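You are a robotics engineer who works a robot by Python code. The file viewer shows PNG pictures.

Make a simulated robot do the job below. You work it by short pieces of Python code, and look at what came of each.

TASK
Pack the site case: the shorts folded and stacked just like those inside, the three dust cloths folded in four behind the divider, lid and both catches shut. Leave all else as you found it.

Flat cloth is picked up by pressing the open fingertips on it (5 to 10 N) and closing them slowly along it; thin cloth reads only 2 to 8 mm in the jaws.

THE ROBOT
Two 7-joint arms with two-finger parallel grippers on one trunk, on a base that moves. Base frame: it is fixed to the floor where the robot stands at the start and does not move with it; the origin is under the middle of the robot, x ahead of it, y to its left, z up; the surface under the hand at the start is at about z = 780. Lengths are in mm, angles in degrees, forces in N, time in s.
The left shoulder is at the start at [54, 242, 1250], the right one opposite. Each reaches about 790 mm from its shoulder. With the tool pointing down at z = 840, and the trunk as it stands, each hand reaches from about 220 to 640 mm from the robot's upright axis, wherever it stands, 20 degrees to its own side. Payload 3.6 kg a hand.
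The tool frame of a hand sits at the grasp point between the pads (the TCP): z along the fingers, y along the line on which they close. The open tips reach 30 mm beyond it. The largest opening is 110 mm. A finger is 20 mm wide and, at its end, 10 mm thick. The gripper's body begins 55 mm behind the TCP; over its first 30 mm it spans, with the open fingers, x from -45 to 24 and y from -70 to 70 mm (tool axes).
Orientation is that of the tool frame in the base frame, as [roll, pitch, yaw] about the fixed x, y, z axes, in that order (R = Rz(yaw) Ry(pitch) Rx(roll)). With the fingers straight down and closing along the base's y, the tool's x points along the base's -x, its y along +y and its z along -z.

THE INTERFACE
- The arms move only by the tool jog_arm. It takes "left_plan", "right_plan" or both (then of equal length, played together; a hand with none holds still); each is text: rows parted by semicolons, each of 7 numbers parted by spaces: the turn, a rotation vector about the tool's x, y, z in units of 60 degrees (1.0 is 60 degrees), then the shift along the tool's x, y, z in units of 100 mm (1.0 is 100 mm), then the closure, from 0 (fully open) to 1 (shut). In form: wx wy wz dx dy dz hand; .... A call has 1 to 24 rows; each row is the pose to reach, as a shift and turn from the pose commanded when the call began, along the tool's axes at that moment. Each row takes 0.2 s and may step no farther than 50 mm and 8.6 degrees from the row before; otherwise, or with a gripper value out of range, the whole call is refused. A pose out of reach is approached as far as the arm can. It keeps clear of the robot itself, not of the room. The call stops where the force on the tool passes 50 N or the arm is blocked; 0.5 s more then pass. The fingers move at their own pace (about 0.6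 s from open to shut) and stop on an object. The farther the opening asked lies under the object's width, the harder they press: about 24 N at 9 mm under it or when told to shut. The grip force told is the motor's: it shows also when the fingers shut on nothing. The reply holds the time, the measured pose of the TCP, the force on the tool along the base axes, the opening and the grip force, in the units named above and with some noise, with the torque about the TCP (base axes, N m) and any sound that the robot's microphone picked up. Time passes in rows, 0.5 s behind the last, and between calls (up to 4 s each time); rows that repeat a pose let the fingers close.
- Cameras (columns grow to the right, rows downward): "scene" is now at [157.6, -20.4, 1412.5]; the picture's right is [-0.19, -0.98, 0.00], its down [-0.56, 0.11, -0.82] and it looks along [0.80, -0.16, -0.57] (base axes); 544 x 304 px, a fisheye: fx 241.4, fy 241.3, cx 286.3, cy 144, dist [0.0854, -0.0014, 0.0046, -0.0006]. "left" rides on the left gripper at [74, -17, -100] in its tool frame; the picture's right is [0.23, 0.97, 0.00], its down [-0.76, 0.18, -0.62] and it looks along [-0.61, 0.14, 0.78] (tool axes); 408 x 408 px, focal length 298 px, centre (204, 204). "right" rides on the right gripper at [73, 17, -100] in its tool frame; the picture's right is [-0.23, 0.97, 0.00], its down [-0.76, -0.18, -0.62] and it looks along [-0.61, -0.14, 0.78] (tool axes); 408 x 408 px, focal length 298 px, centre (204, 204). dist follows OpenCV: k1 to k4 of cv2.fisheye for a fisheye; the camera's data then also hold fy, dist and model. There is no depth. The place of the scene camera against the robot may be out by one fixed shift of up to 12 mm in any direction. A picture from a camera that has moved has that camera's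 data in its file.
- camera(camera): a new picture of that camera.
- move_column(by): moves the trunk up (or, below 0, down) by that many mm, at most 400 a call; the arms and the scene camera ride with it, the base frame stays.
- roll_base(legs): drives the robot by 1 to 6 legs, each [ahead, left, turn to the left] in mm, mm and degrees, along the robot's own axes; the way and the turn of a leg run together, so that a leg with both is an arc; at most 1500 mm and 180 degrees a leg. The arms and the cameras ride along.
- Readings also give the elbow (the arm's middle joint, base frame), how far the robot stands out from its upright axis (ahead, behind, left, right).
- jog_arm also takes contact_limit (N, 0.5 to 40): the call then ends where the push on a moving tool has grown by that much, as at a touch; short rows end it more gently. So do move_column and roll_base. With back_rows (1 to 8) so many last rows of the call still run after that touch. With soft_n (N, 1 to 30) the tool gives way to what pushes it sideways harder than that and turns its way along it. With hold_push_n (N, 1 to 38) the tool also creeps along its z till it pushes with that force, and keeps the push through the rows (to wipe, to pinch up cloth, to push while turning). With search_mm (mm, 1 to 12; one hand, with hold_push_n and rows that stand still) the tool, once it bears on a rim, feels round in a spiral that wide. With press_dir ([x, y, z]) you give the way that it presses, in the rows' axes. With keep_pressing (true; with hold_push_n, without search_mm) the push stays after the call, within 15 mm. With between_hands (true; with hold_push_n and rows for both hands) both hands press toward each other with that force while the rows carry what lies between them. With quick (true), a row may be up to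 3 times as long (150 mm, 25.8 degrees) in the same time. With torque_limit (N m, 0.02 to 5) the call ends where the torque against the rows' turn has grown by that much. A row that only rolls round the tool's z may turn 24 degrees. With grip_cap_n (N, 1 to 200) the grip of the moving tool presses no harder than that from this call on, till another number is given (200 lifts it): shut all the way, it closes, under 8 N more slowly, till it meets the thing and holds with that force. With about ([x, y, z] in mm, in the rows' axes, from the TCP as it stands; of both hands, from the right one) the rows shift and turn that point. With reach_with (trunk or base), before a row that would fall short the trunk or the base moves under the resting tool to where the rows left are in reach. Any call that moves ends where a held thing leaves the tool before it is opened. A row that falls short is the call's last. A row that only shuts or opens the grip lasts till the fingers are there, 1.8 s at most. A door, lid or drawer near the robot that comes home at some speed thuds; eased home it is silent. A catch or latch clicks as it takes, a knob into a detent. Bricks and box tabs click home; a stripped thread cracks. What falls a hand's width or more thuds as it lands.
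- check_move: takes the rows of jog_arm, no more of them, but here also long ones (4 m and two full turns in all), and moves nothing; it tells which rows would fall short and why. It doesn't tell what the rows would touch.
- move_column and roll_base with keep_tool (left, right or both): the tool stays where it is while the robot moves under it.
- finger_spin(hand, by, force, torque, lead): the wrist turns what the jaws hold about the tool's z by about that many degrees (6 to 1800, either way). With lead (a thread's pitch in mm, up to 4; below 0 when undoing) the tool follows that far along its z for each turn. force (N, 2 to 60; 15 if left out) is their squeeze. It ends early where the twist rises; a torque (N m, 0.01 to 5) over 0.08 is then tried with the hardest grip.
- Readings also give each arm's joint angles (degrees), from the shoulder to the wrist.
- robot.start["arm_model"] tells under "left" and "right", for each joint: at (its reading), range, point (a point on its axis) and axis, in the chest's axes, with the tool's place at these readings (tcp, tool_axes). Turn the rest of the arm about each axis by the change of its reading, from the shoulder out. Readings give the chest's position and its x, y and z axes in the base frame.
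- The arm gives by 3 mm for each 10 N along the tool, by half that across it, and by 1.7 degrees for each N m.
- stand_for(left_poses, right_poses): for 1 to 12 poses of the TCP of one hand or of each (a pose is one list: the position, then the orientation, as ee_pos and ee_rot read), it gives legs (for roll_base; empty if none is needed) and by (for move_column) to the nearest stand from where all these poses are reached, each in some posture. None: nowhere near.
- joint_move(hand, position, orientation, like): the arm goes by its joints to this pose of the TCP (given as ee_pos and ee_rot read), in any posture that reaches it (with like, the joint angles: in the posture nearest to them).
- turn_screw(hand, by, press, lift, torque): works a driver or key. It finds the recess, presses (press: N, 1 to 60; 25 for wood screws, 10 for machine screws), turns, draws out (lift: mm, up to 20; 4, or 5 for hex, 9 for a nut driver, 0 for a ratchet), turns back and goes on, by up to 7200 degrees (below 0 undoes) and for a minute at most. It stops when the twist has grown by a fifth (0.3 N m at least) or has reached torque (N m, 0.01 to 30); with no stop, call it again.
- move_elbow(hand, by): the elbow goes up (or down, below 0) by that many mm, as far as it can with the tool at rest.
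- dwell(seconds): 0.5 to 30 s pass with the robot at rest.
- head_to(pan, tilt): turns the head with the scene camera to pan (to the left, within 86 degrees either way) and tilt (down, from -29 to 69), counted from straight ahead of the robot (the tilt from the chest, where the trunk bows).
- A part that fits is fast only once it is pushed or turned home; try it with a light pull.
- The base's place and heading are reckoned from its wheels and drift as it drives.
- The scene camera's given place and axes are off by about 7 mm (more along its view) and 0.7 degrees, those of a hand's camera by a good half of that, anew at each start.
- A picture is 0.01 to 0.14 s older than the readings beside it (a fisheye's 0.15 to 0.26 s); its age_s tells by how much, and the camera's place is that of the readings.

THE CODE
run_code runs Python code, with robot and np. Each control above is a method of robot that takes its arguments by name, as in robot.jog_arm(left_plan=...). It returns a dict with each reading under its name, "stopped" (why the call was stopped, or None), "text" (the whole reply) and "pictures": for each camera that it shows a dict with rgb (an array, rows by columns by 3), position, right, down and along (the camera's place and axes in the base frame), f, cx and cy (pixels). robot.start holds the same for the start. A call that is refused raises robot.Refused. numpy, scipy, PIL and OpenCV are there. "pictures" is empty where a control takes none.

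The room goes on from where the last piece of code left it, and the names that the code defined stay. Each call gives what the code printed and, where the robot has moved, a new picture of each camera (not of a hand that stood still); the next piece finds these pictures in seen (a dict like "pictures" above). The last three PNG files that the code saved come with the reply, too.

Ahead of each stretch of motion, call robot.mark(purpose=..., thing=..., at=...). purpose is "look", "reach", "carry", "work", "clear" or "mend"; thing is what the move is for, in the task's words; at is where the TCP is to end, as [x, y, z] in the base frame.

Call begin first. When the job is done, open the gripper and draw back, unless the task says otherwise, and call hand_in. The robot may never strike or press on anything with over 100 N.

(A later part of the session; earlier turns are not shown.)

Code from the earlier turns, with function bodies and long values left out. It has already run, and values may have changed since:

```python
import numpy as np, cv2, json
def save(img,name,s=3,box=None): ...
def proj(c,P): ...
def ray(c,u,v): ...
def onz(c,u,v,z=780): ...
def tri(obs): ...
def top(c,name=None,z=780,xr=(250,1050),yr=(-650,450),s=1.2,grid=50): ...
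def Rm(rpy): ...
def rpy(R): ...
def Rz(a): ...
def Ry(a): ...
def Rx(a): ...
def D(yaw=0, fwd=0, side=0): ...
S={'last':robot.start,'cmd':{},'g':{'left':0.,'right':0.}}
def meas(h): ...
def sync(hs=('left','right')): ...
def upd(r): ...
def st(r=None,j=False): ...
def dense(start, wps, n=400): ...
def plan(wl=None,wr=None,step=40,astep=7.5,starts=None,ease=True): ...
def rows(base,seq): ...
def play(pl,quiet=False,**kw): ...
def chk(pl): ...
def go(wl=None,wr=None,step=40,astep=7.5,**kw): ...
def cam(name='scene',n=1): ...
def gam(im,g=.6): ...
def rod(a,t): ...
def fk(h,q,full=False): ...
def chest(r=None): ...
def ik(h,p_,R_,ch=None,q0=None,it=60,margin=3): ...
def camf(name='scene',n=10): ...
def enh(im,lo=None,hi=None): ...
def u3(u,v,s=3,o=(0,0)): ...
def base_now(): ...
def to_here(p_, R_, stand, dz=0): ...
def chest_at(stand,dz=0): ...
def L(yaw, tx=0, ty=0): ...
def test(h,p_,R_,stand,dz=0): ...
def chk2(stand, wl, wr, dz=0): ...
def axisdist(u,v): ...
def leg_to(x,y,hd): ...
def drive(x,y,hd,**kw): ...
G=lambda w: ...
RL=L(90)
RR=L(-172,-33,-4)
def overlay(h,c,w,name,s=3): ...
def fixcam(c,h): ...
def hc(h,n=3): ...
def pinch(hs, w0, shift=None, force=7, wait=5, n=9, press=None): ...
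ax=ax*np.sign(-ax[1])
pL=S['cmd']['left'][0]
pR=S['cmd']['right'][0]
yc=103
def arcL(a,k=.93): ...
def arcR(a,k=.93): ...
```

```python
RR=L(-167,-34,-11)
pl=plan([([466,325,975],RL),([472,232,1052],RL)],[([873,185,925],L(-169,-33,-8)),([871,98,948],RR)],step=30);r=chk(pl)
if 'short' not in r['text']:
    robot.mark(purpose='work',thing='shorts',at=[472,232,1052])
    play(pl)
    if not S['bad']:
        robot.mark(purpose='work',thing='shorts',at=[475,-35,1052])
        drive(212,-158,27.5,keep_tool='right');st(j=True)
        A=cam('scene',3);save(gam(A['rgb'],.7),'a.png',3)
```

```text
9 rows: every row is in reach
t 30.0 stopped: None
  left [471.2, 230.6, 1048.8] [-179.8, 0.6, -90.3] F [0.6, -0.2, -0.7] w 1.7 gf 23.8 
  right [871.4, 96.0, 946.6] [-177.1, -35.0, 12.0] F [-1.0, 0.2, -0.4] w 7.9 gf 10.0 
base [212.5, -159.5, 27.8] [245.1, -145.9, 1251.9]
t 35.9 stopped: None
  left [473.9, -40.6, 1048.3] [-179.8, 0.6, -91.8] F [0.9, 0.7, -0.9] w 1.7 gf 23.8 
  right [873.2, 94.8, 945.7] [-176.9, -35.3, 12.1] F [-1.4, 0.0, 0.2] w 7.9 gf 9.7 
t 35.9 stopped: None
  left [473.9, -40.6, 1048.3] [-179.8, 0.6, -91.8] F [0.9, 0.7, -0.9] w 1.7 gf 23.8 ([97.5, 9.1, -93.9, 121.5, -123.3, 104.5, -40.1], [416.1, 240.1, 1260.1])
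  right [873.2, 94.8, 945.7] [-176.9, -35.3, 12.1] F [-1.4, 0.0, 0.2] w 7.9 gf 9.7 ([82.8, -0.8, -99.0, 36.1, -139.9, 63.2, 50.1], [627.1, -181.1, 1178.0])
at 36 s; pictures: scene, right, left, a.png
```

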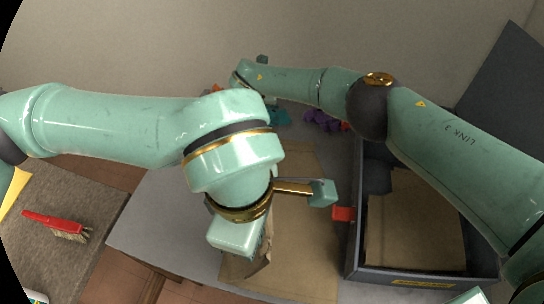

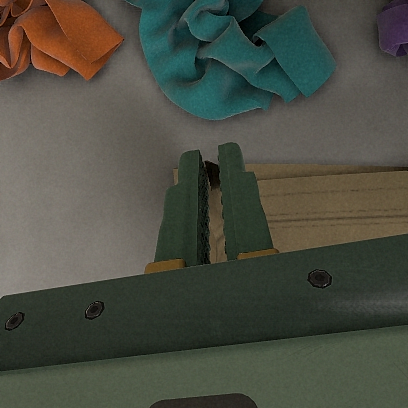

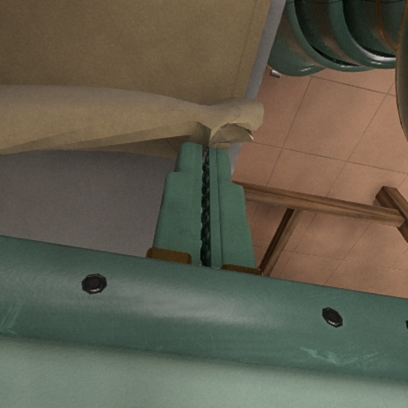

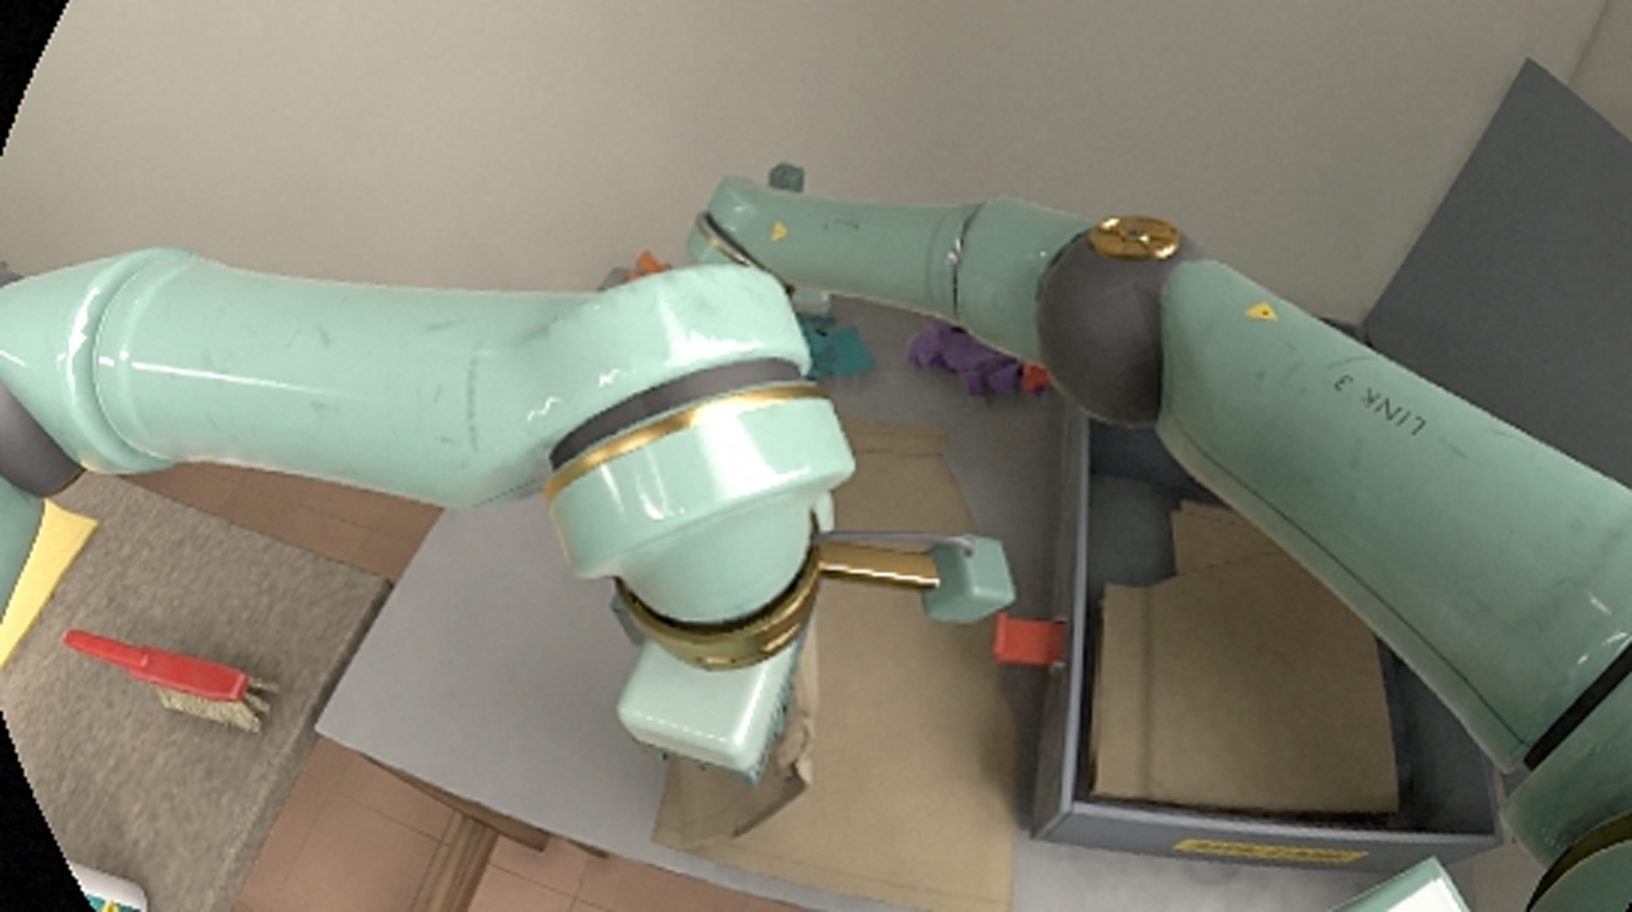

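```python
A=cam('scene',8);save(gam(A['rgb'],.8),'a.png',9,(200,200,350,304));top(A,'t.png',xr=(350,1000),yr=(-600,200),s=1.5)
c=hc('left');c['rgb']=gam(c['rgb'],.7);top(c,'t1.png',xr=(350,750),yr=(-150,200),s=2.5)
R_teal=hc('right',6)
print('t2',[onz(A,*u3(*uv)).round() for uv in ((317,728),(655,840),(1032,835),(944,429))])
```

```text
t2 [array([403., 428., 780.]), array([422.,  68., 780.]), array([ 495., -227.,  780.]), array([917., -88., 780.])]
at 37 s; pictures: a.png, t.png, t1.png
```

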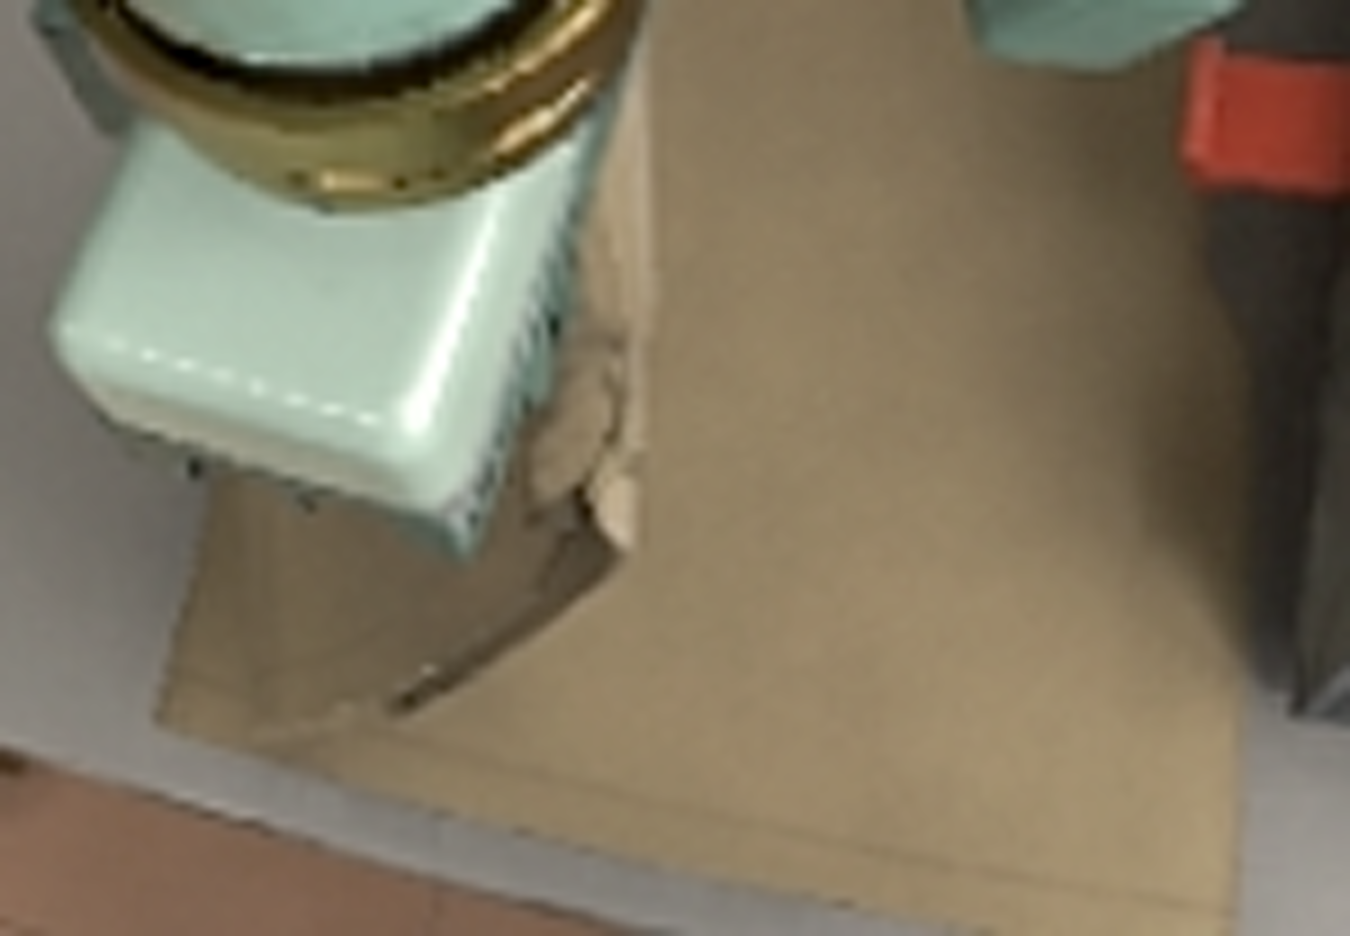

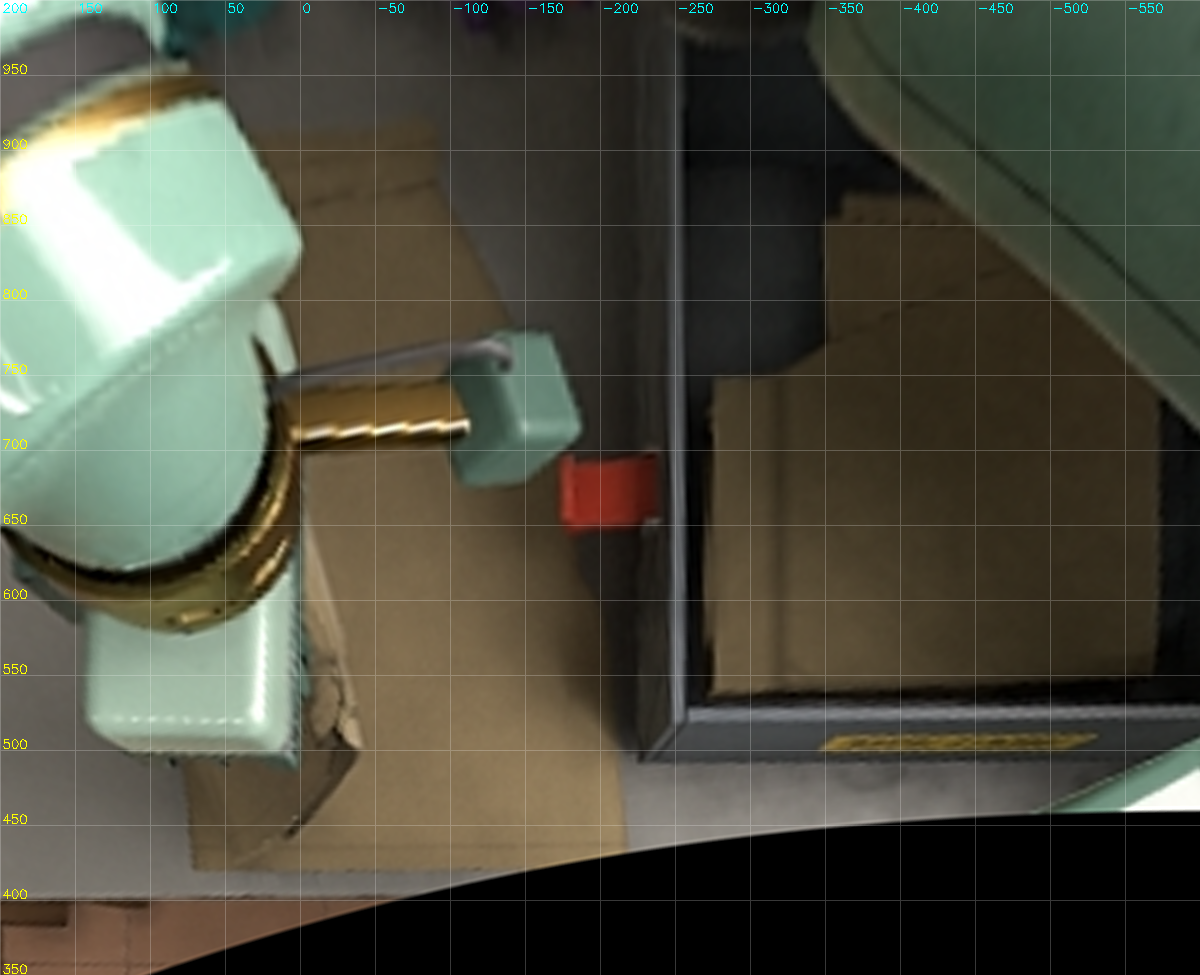

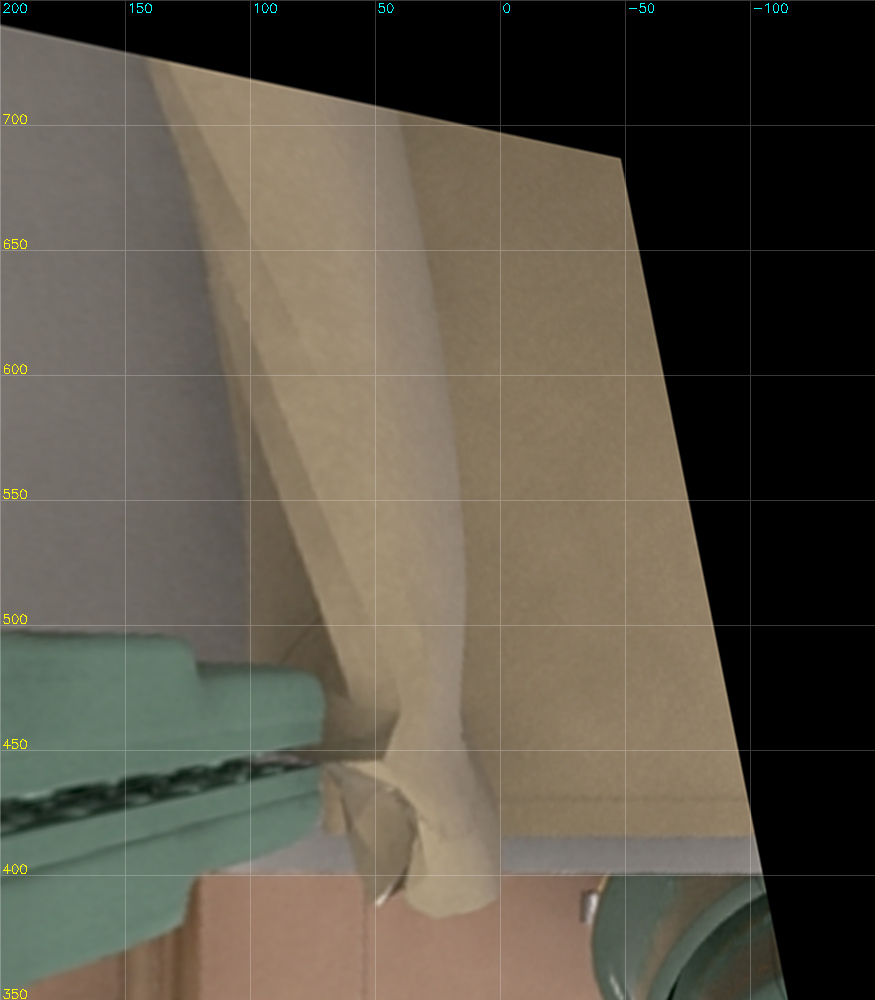

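```python
RL=L(90,0,3);RR=L(-167,-34,-13)
robot.mark(purpose='work',thing='shorts',at=[466,-190,820])
go([([470,-28,1010],RL),([467,-45,975],RL)],[([872,65,938],RR),([873,35,918],RR)],step=25)
A=cam('scene',8);save(gam(A['rgb'],.8),'a.png',9,(200,200,350,304));print(onz(A,*u3(655,840)))
```

```text
t 39.2 stopped: None
  left [466.6, -45.8, 976.0] [-180.0, -3.2, -90.1] F [0.2, 0.1, -0.5] w 1.7 gf 24.1 
  right [872.8, 34.7, 918.5] [-174.3, -36.2, 11.1] F [-0.6, 0.0, -0.1] w 7.9 gf 9.6 
[421.87748625  68.01058198 780.        ]
at 39 s; pictures: scene, right, left, a.png
```

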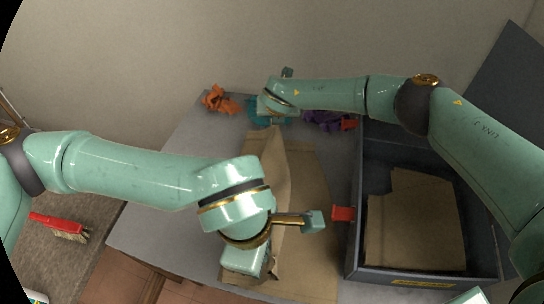

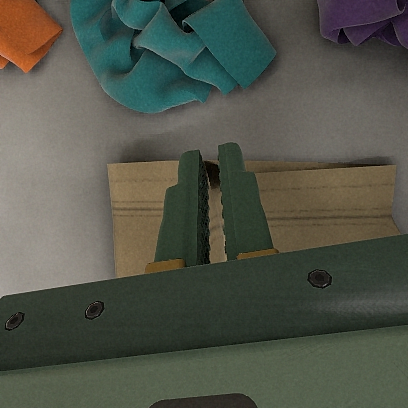

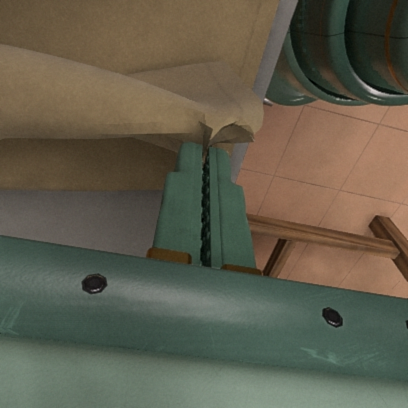

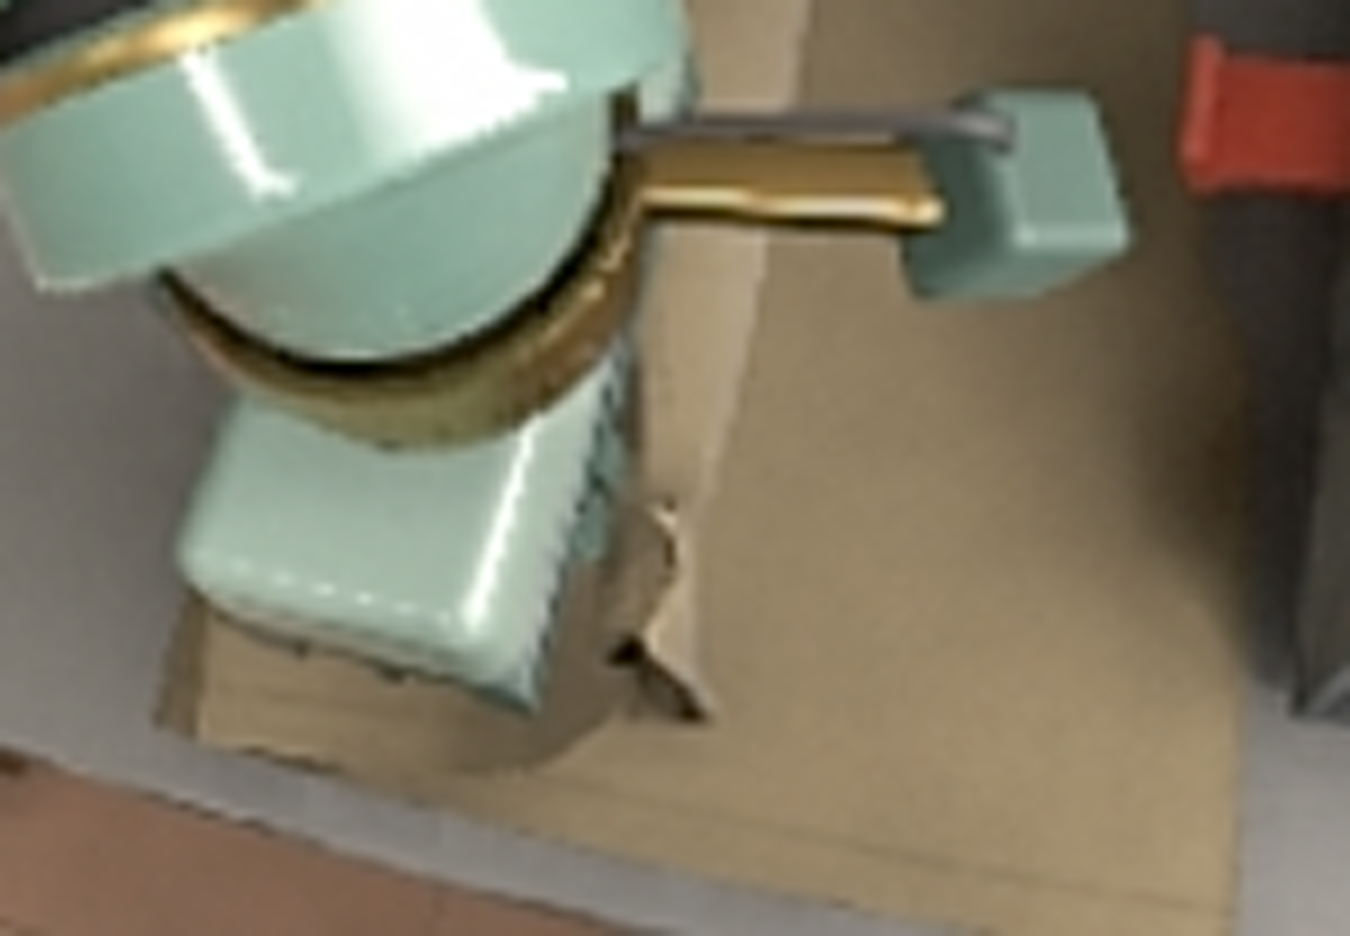

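```python
c=hc('right');print('lower waist corner',onz(c,396,165,784),'fold end',onz(c,108,164,790))
RL=L(95,0,12);RR=L(-172,-30,-26)
pl=plan([([465,-120,905],L(92,0,7)),([463,-192,835],RL)],[([873,-15,875],L(-170,-32,-20)),([874,-58,832],RR)],step=25);r=chk(pl)
if 'short' not in r['text']:
    play(pl)
    A=cam('scene',6);save(gam(A['rgb'],.8),'a.png',3)
    c=hc('left');c['rgb']=gam(c['rgb'],.7);top(c,'t1.png',z=788,xr=(380,620),yr=(-260,0),s=3.5,grid=20)
    c=hc('right');c['rgb']=gam(c['rgb'],.7);top(c,'t2.png',z=788,xr=(780,1000),yr=(-160,100),s=3.5,grid=20)
```

```text
lower waist corner [902.73448577 -81.83778889 784.        ] fold end [891.6092473  159.99040262 790.        ]
10 rows: every row is in reach
t 41.7 stopped: None
  left [462.9, -192.5, 835.6] [178.8, -11.7, -85.0] F [0.7, 1.2, -0.4] w 1.7 gf 24.3 
  right [873.4, -59.3, 832.9] [-155.8, -32.6, 0.9] F [-0.7, -0.4, 0.0] w 7.9 gf 10.5
at 42 s; pictures: scene, right, left, a.png, t1.png, t2.png
```

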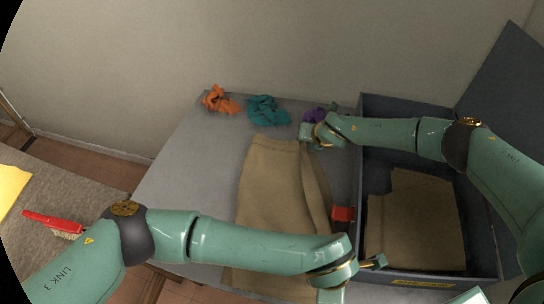

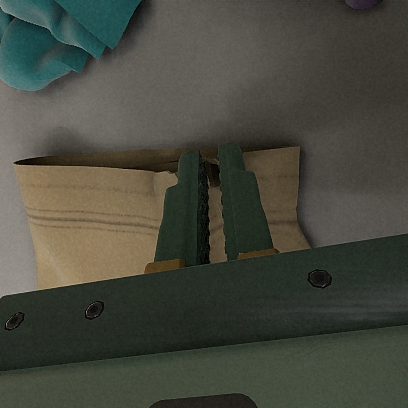

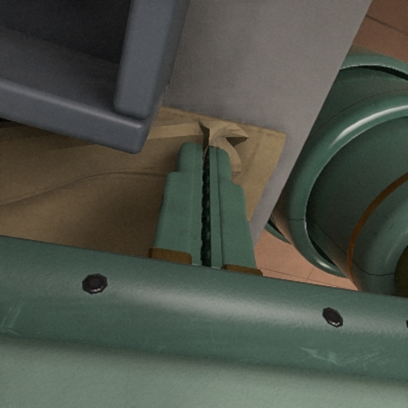

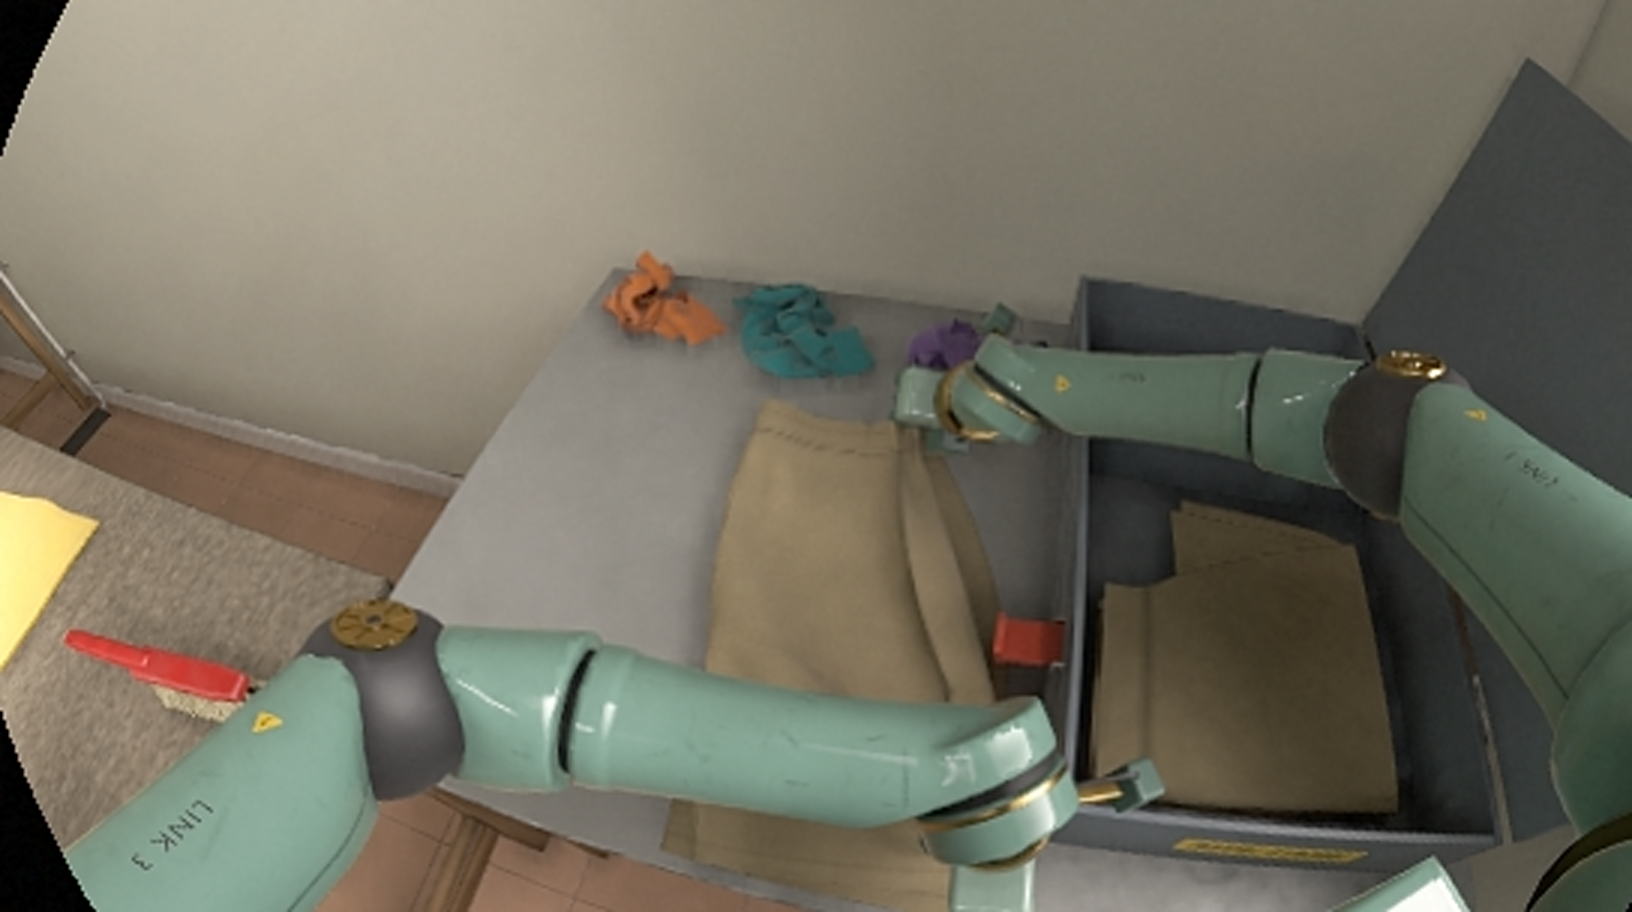

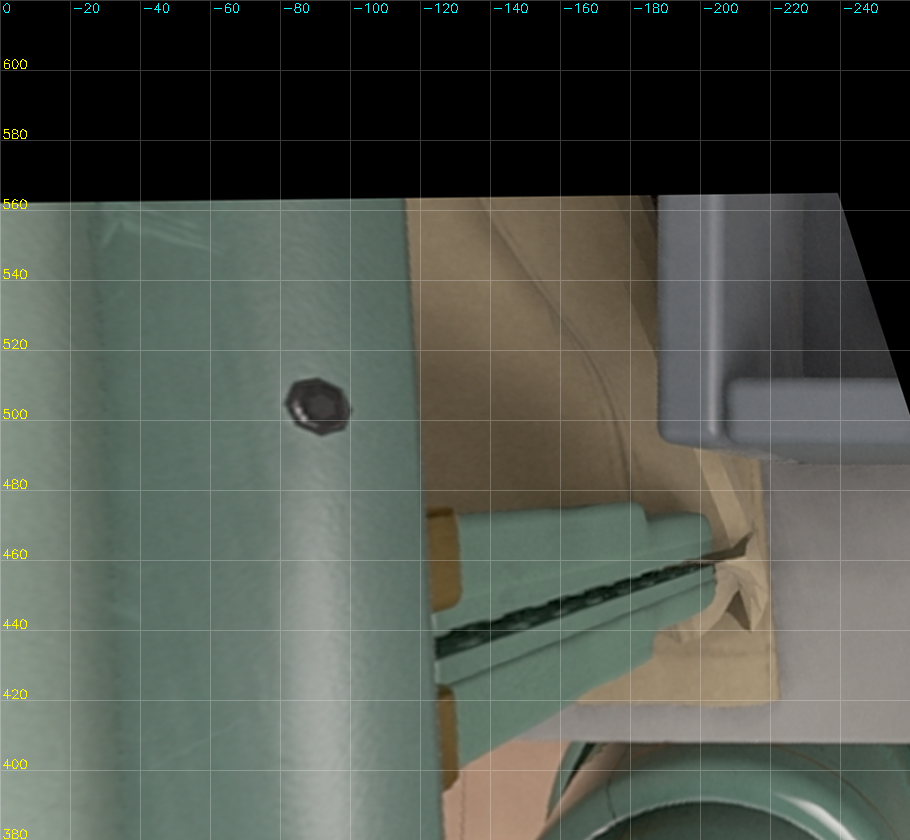

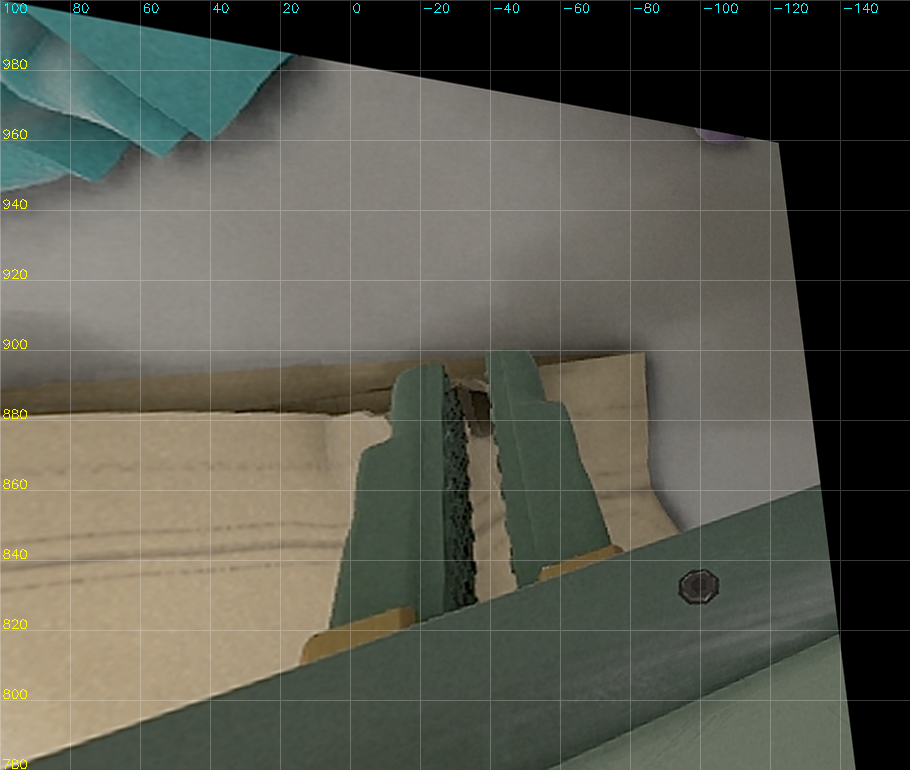

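```python
A=cam('scene',8);A['rgb']=gam(A['rgb'],.8);top(A,'t.png',z=795,xr=(380,1000),yr=(-300,250),s=1.8)
save(A['rgb'],'a.png',7,(210,110,370,260))
```

```text
at 42 s; pictures: t.png, a.png
```

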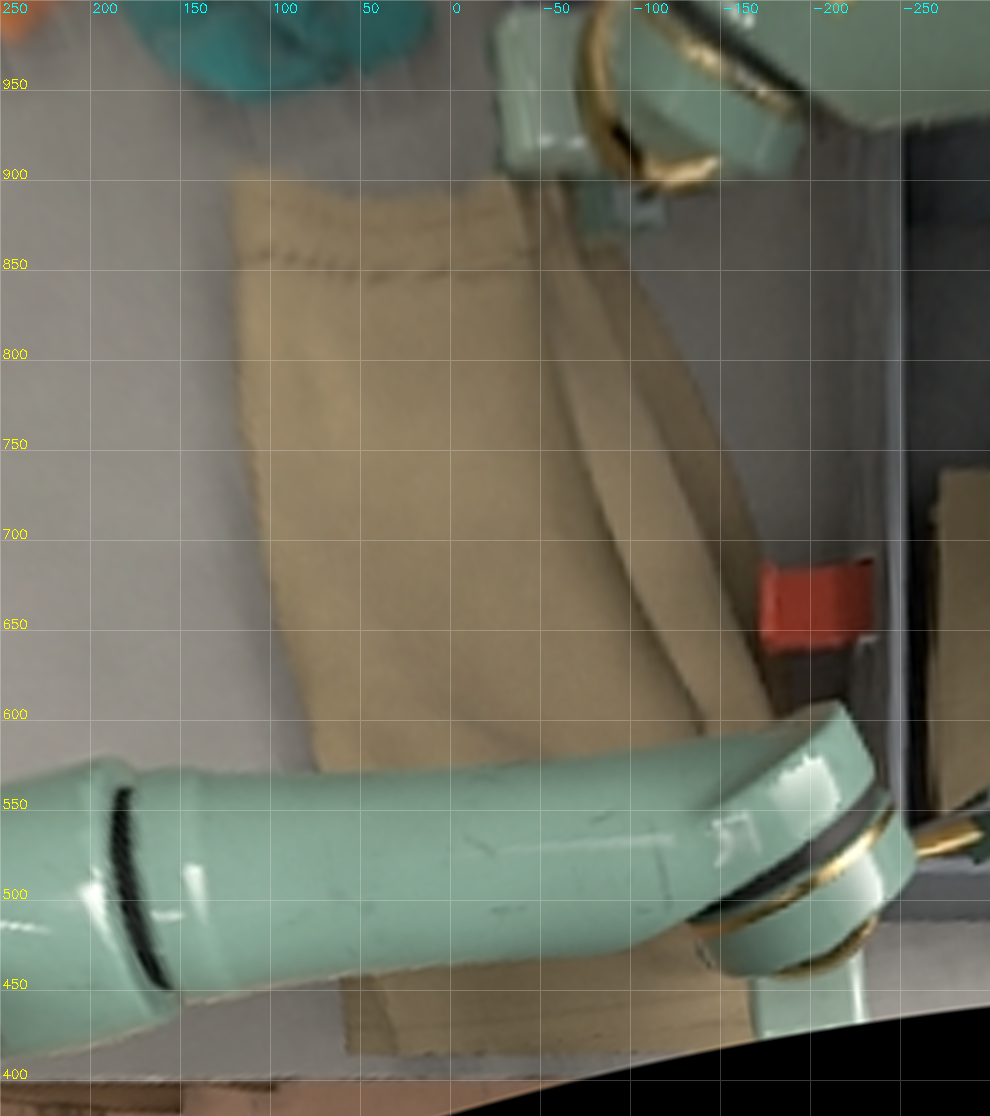

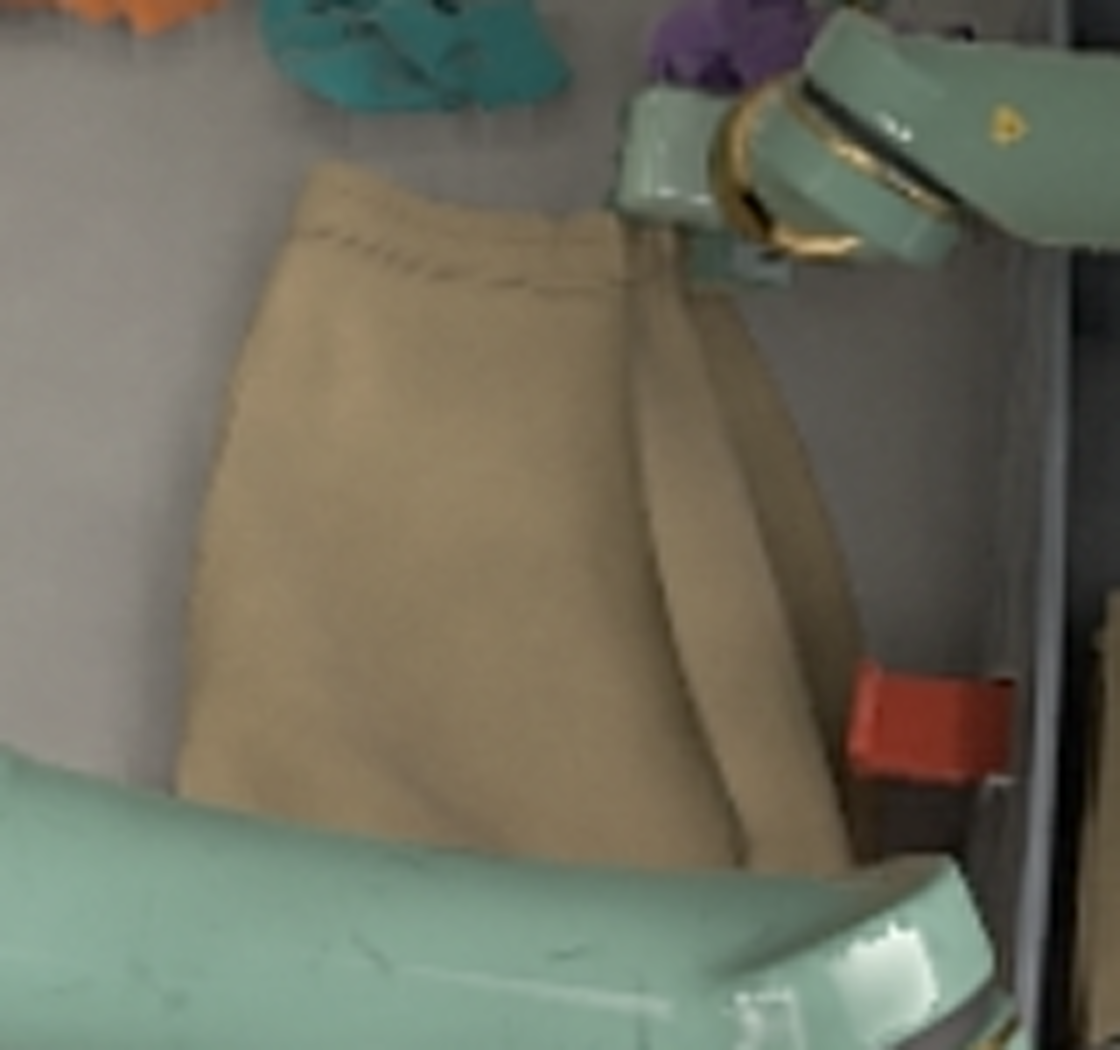

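```python
robot.mark(purpose='mend',thing='shorts',at=[470,20,1050])
pl=plan([([466,-95,935],L(92,0,7)),([470,22,1050],L(90,0,3))],[([873,-22,875],L(-170,-32,-20)),([871,30,922],L(-167,-34,-14))],step=35);r=chk(pl)
if 'short' not in r['text']:
    play(pl)
    go([([468,14,1005],L(90,0,3))],[([872,25,918],L(-167,-34,-14))],step=25)
    A=cam('scene',6);A['rgb']=gam(A['rgb'],.8);top(A,'t.png',z=786,xr=(380,1000),yr=(-300,250),s=1.6)
    c=hc('left');c['rgb']=gam(c['rgb'],.7);top(c,'t1.png',z=786,xr=(380,700),yr=(-150,200),s=2.5,grid=20)
```

```text
10 rows: every row is in reach
t 44.4 stopped: None
  left [469.9, 21.7, 1050.6] [180.0, -3.1, -89.9] F [0.1, -0.2, -0.6] w 1.7 gf 23.9 
  right [870.4, 28.4, 923.0] [-172.8, -36.2, 10.8] F [-0.9, 0.1, -0.4] w 7.9 gf 9.4 
t 45.3 stopped: None
  left [466.9, 13.5, 1005.1] [180.0, -3.1, -89.9] F [0.3, 0.3, -0.7] w 1.7 gf 24.3 
  right [872.1, 23.6, 919.1] [-172.7, -36.2, 10.8] F [-0.8, 0.2, -0.6] w 7.9 gf 10.0
at 46 s; pictures: scene, right, left, t.png, t1.png
```

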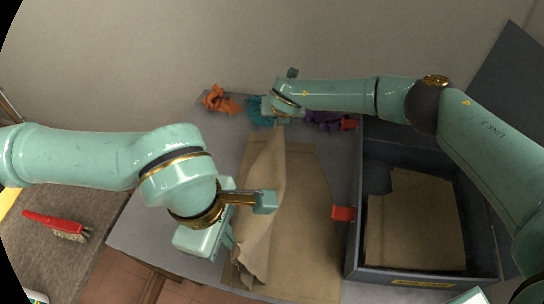

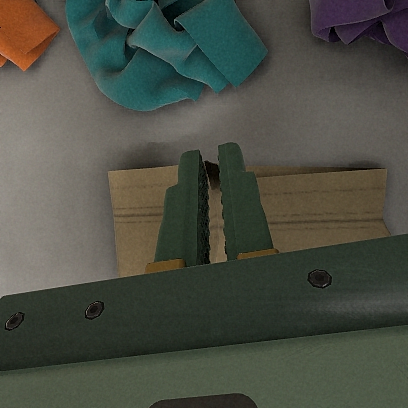

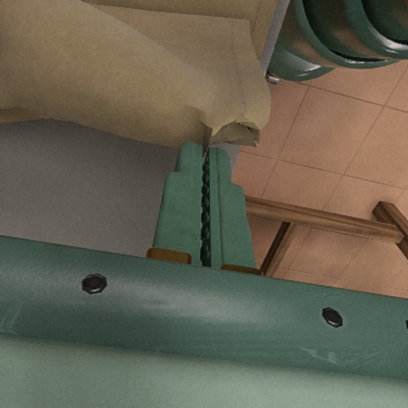

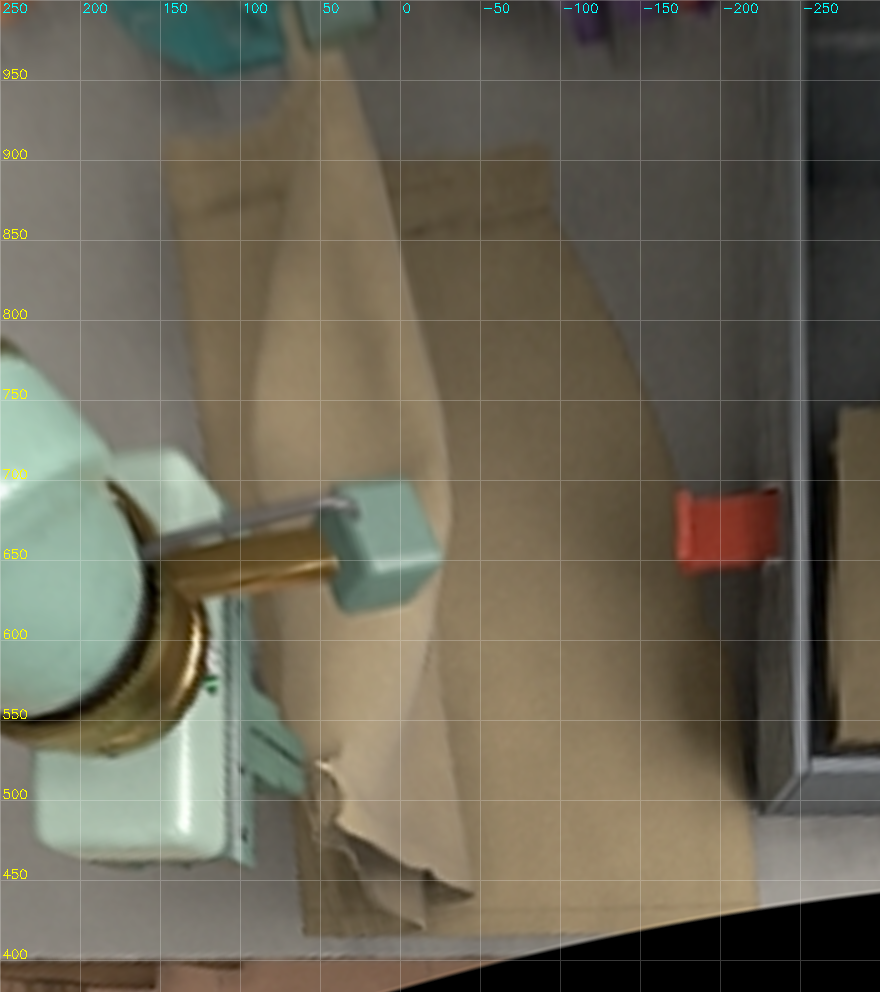

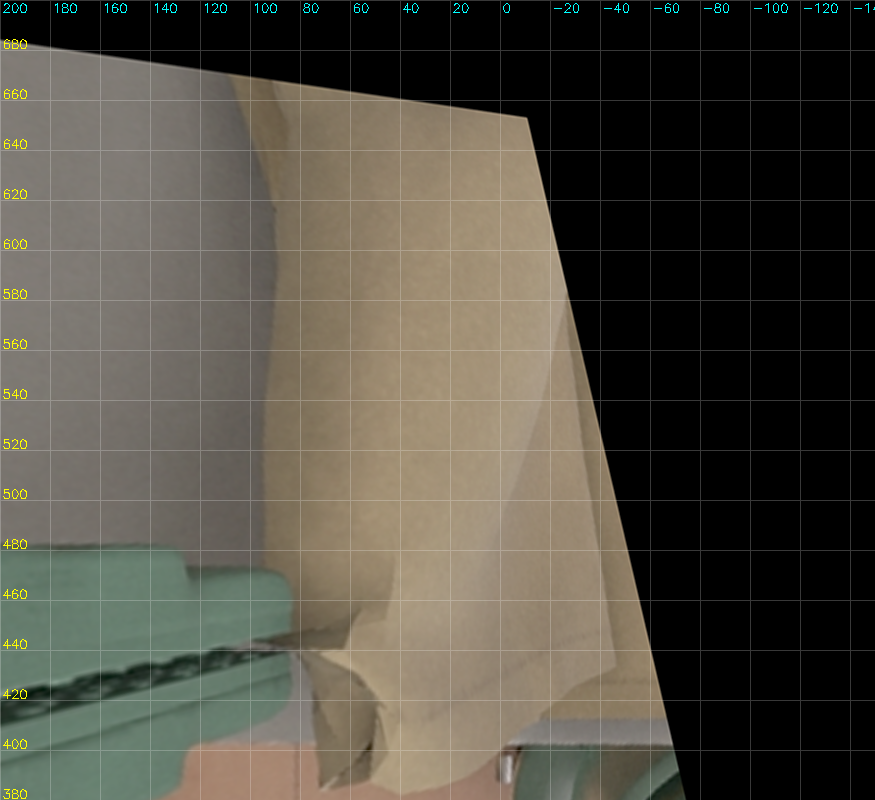

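```python
A=cam('scene',10);save(gam(A['rgb'],.8),'a.png',11,(205,205,305,304));save(gam(cam('left',5)['rgb'],.7),'l.png',4,(0,0,330,220))
```

```text
at 46 s; pictures: a.png, l.png
```

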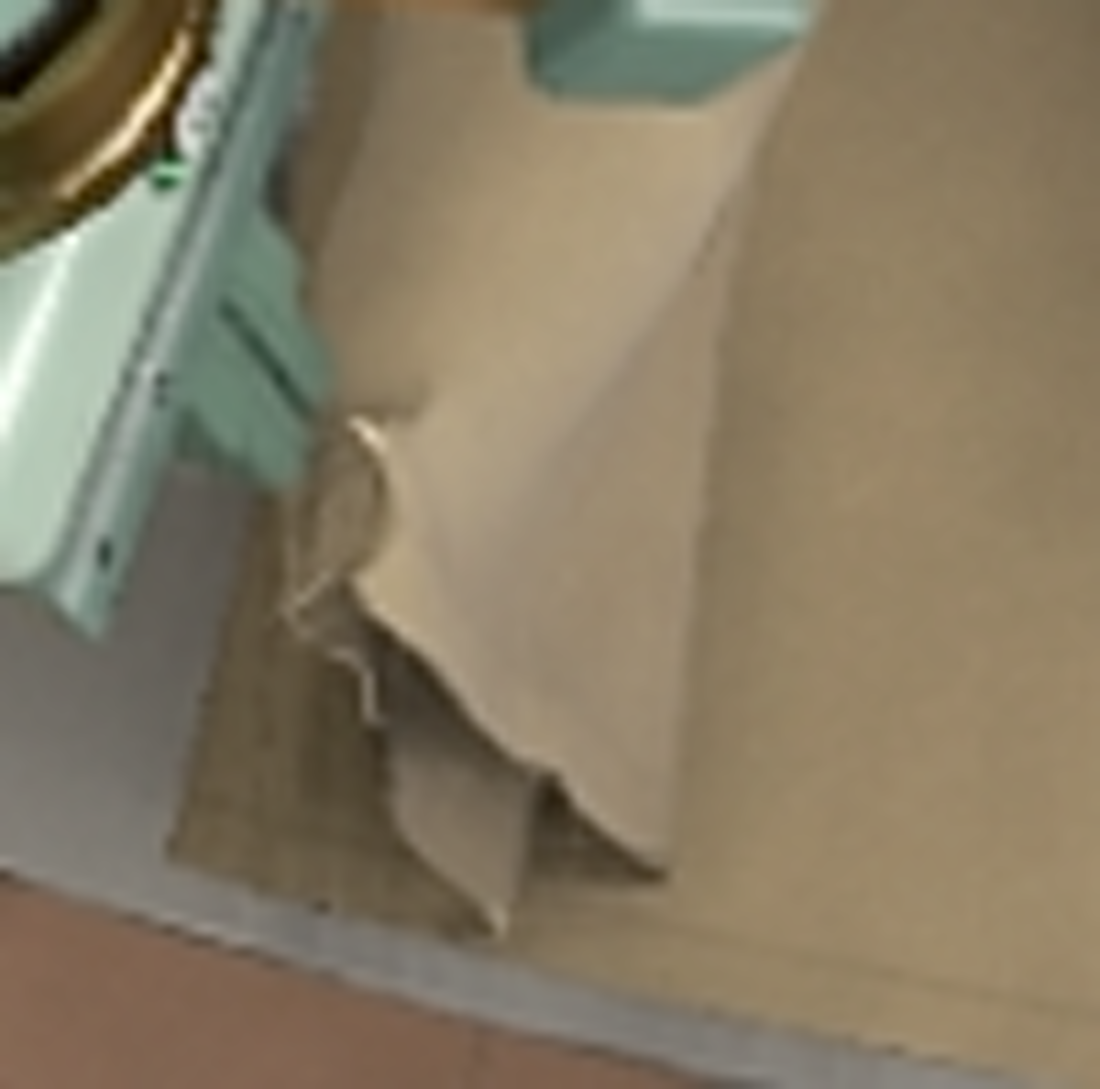

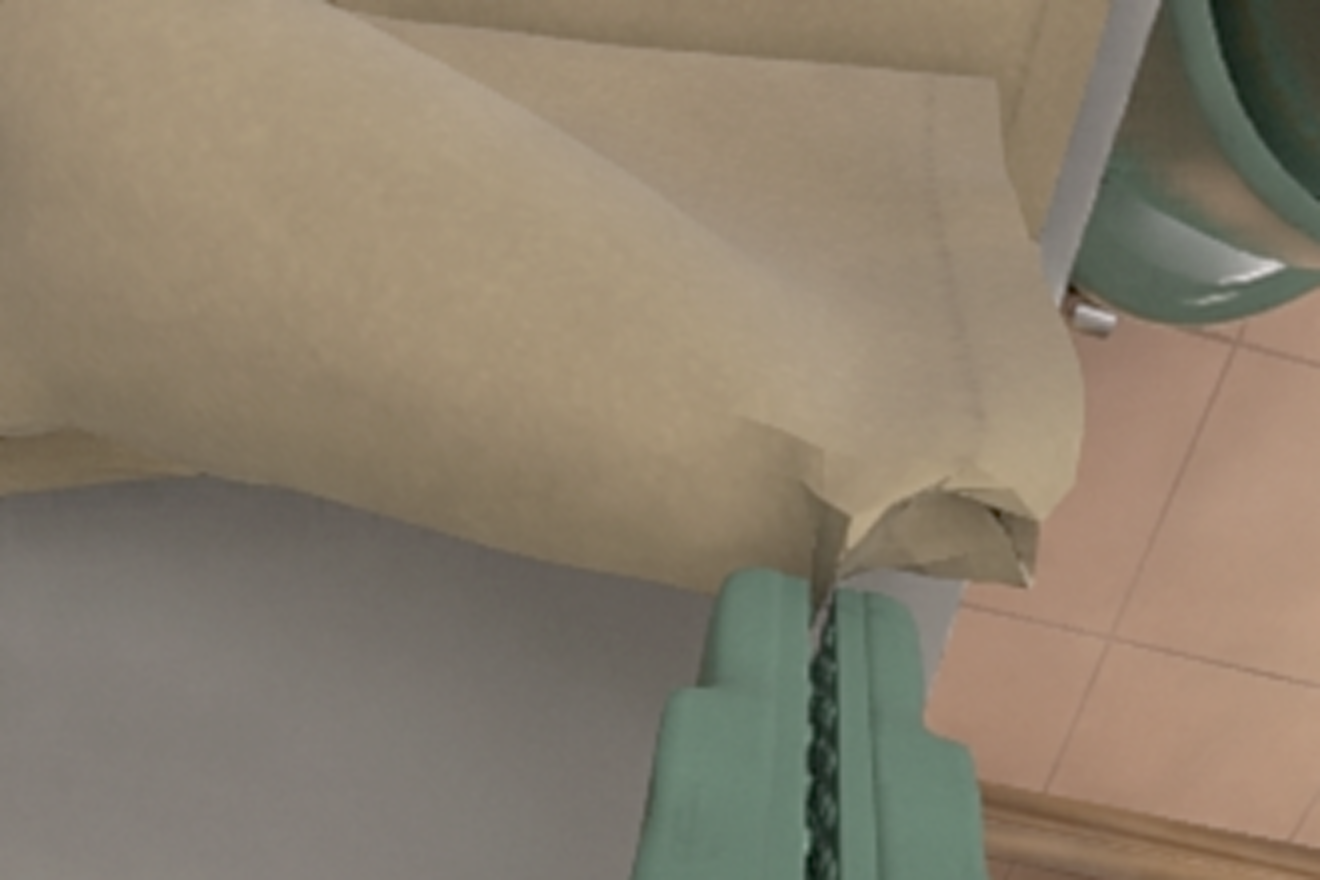

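```python
robot.mark(purpose='mend',thing='shorts',at=[470,150,1075])
pl=plan([([470,70,1080],L(90,0,3)),([470,165,1078],L(90,0,3))],[([871,65,940],L(-167,-34,-12)),([870,105,945],L(-167,-35,-11))],step=30);r=chk(pl)
if 'short' not in r['text']:
    play(pl)
    A=cam('scene',6);A['rgb']=gam(A['rgb'],.8);top(A,'t.png',z=786,xr=(380,1000),yr=(-300,350),s=1.4);save(A['rgb'],'a.png',8,(150,180,305,304))
```

```text
8 rows: every row is in reach
t 48.1 stopped: None
  left [469.6, 164.4, 1078.0] [180.0, -3.2, -89.9] F [0.4, 0.0, -0.3] w 1.7 gf 23.8 
  right [869.1, 103.6, 945.9] [-176.3, -36.6, 11.5] F [-0.9, -0.1, -0.3] w 7.9 gf 10.1
at 48 s; pictures: scene, right, left, t.png, a.png
```

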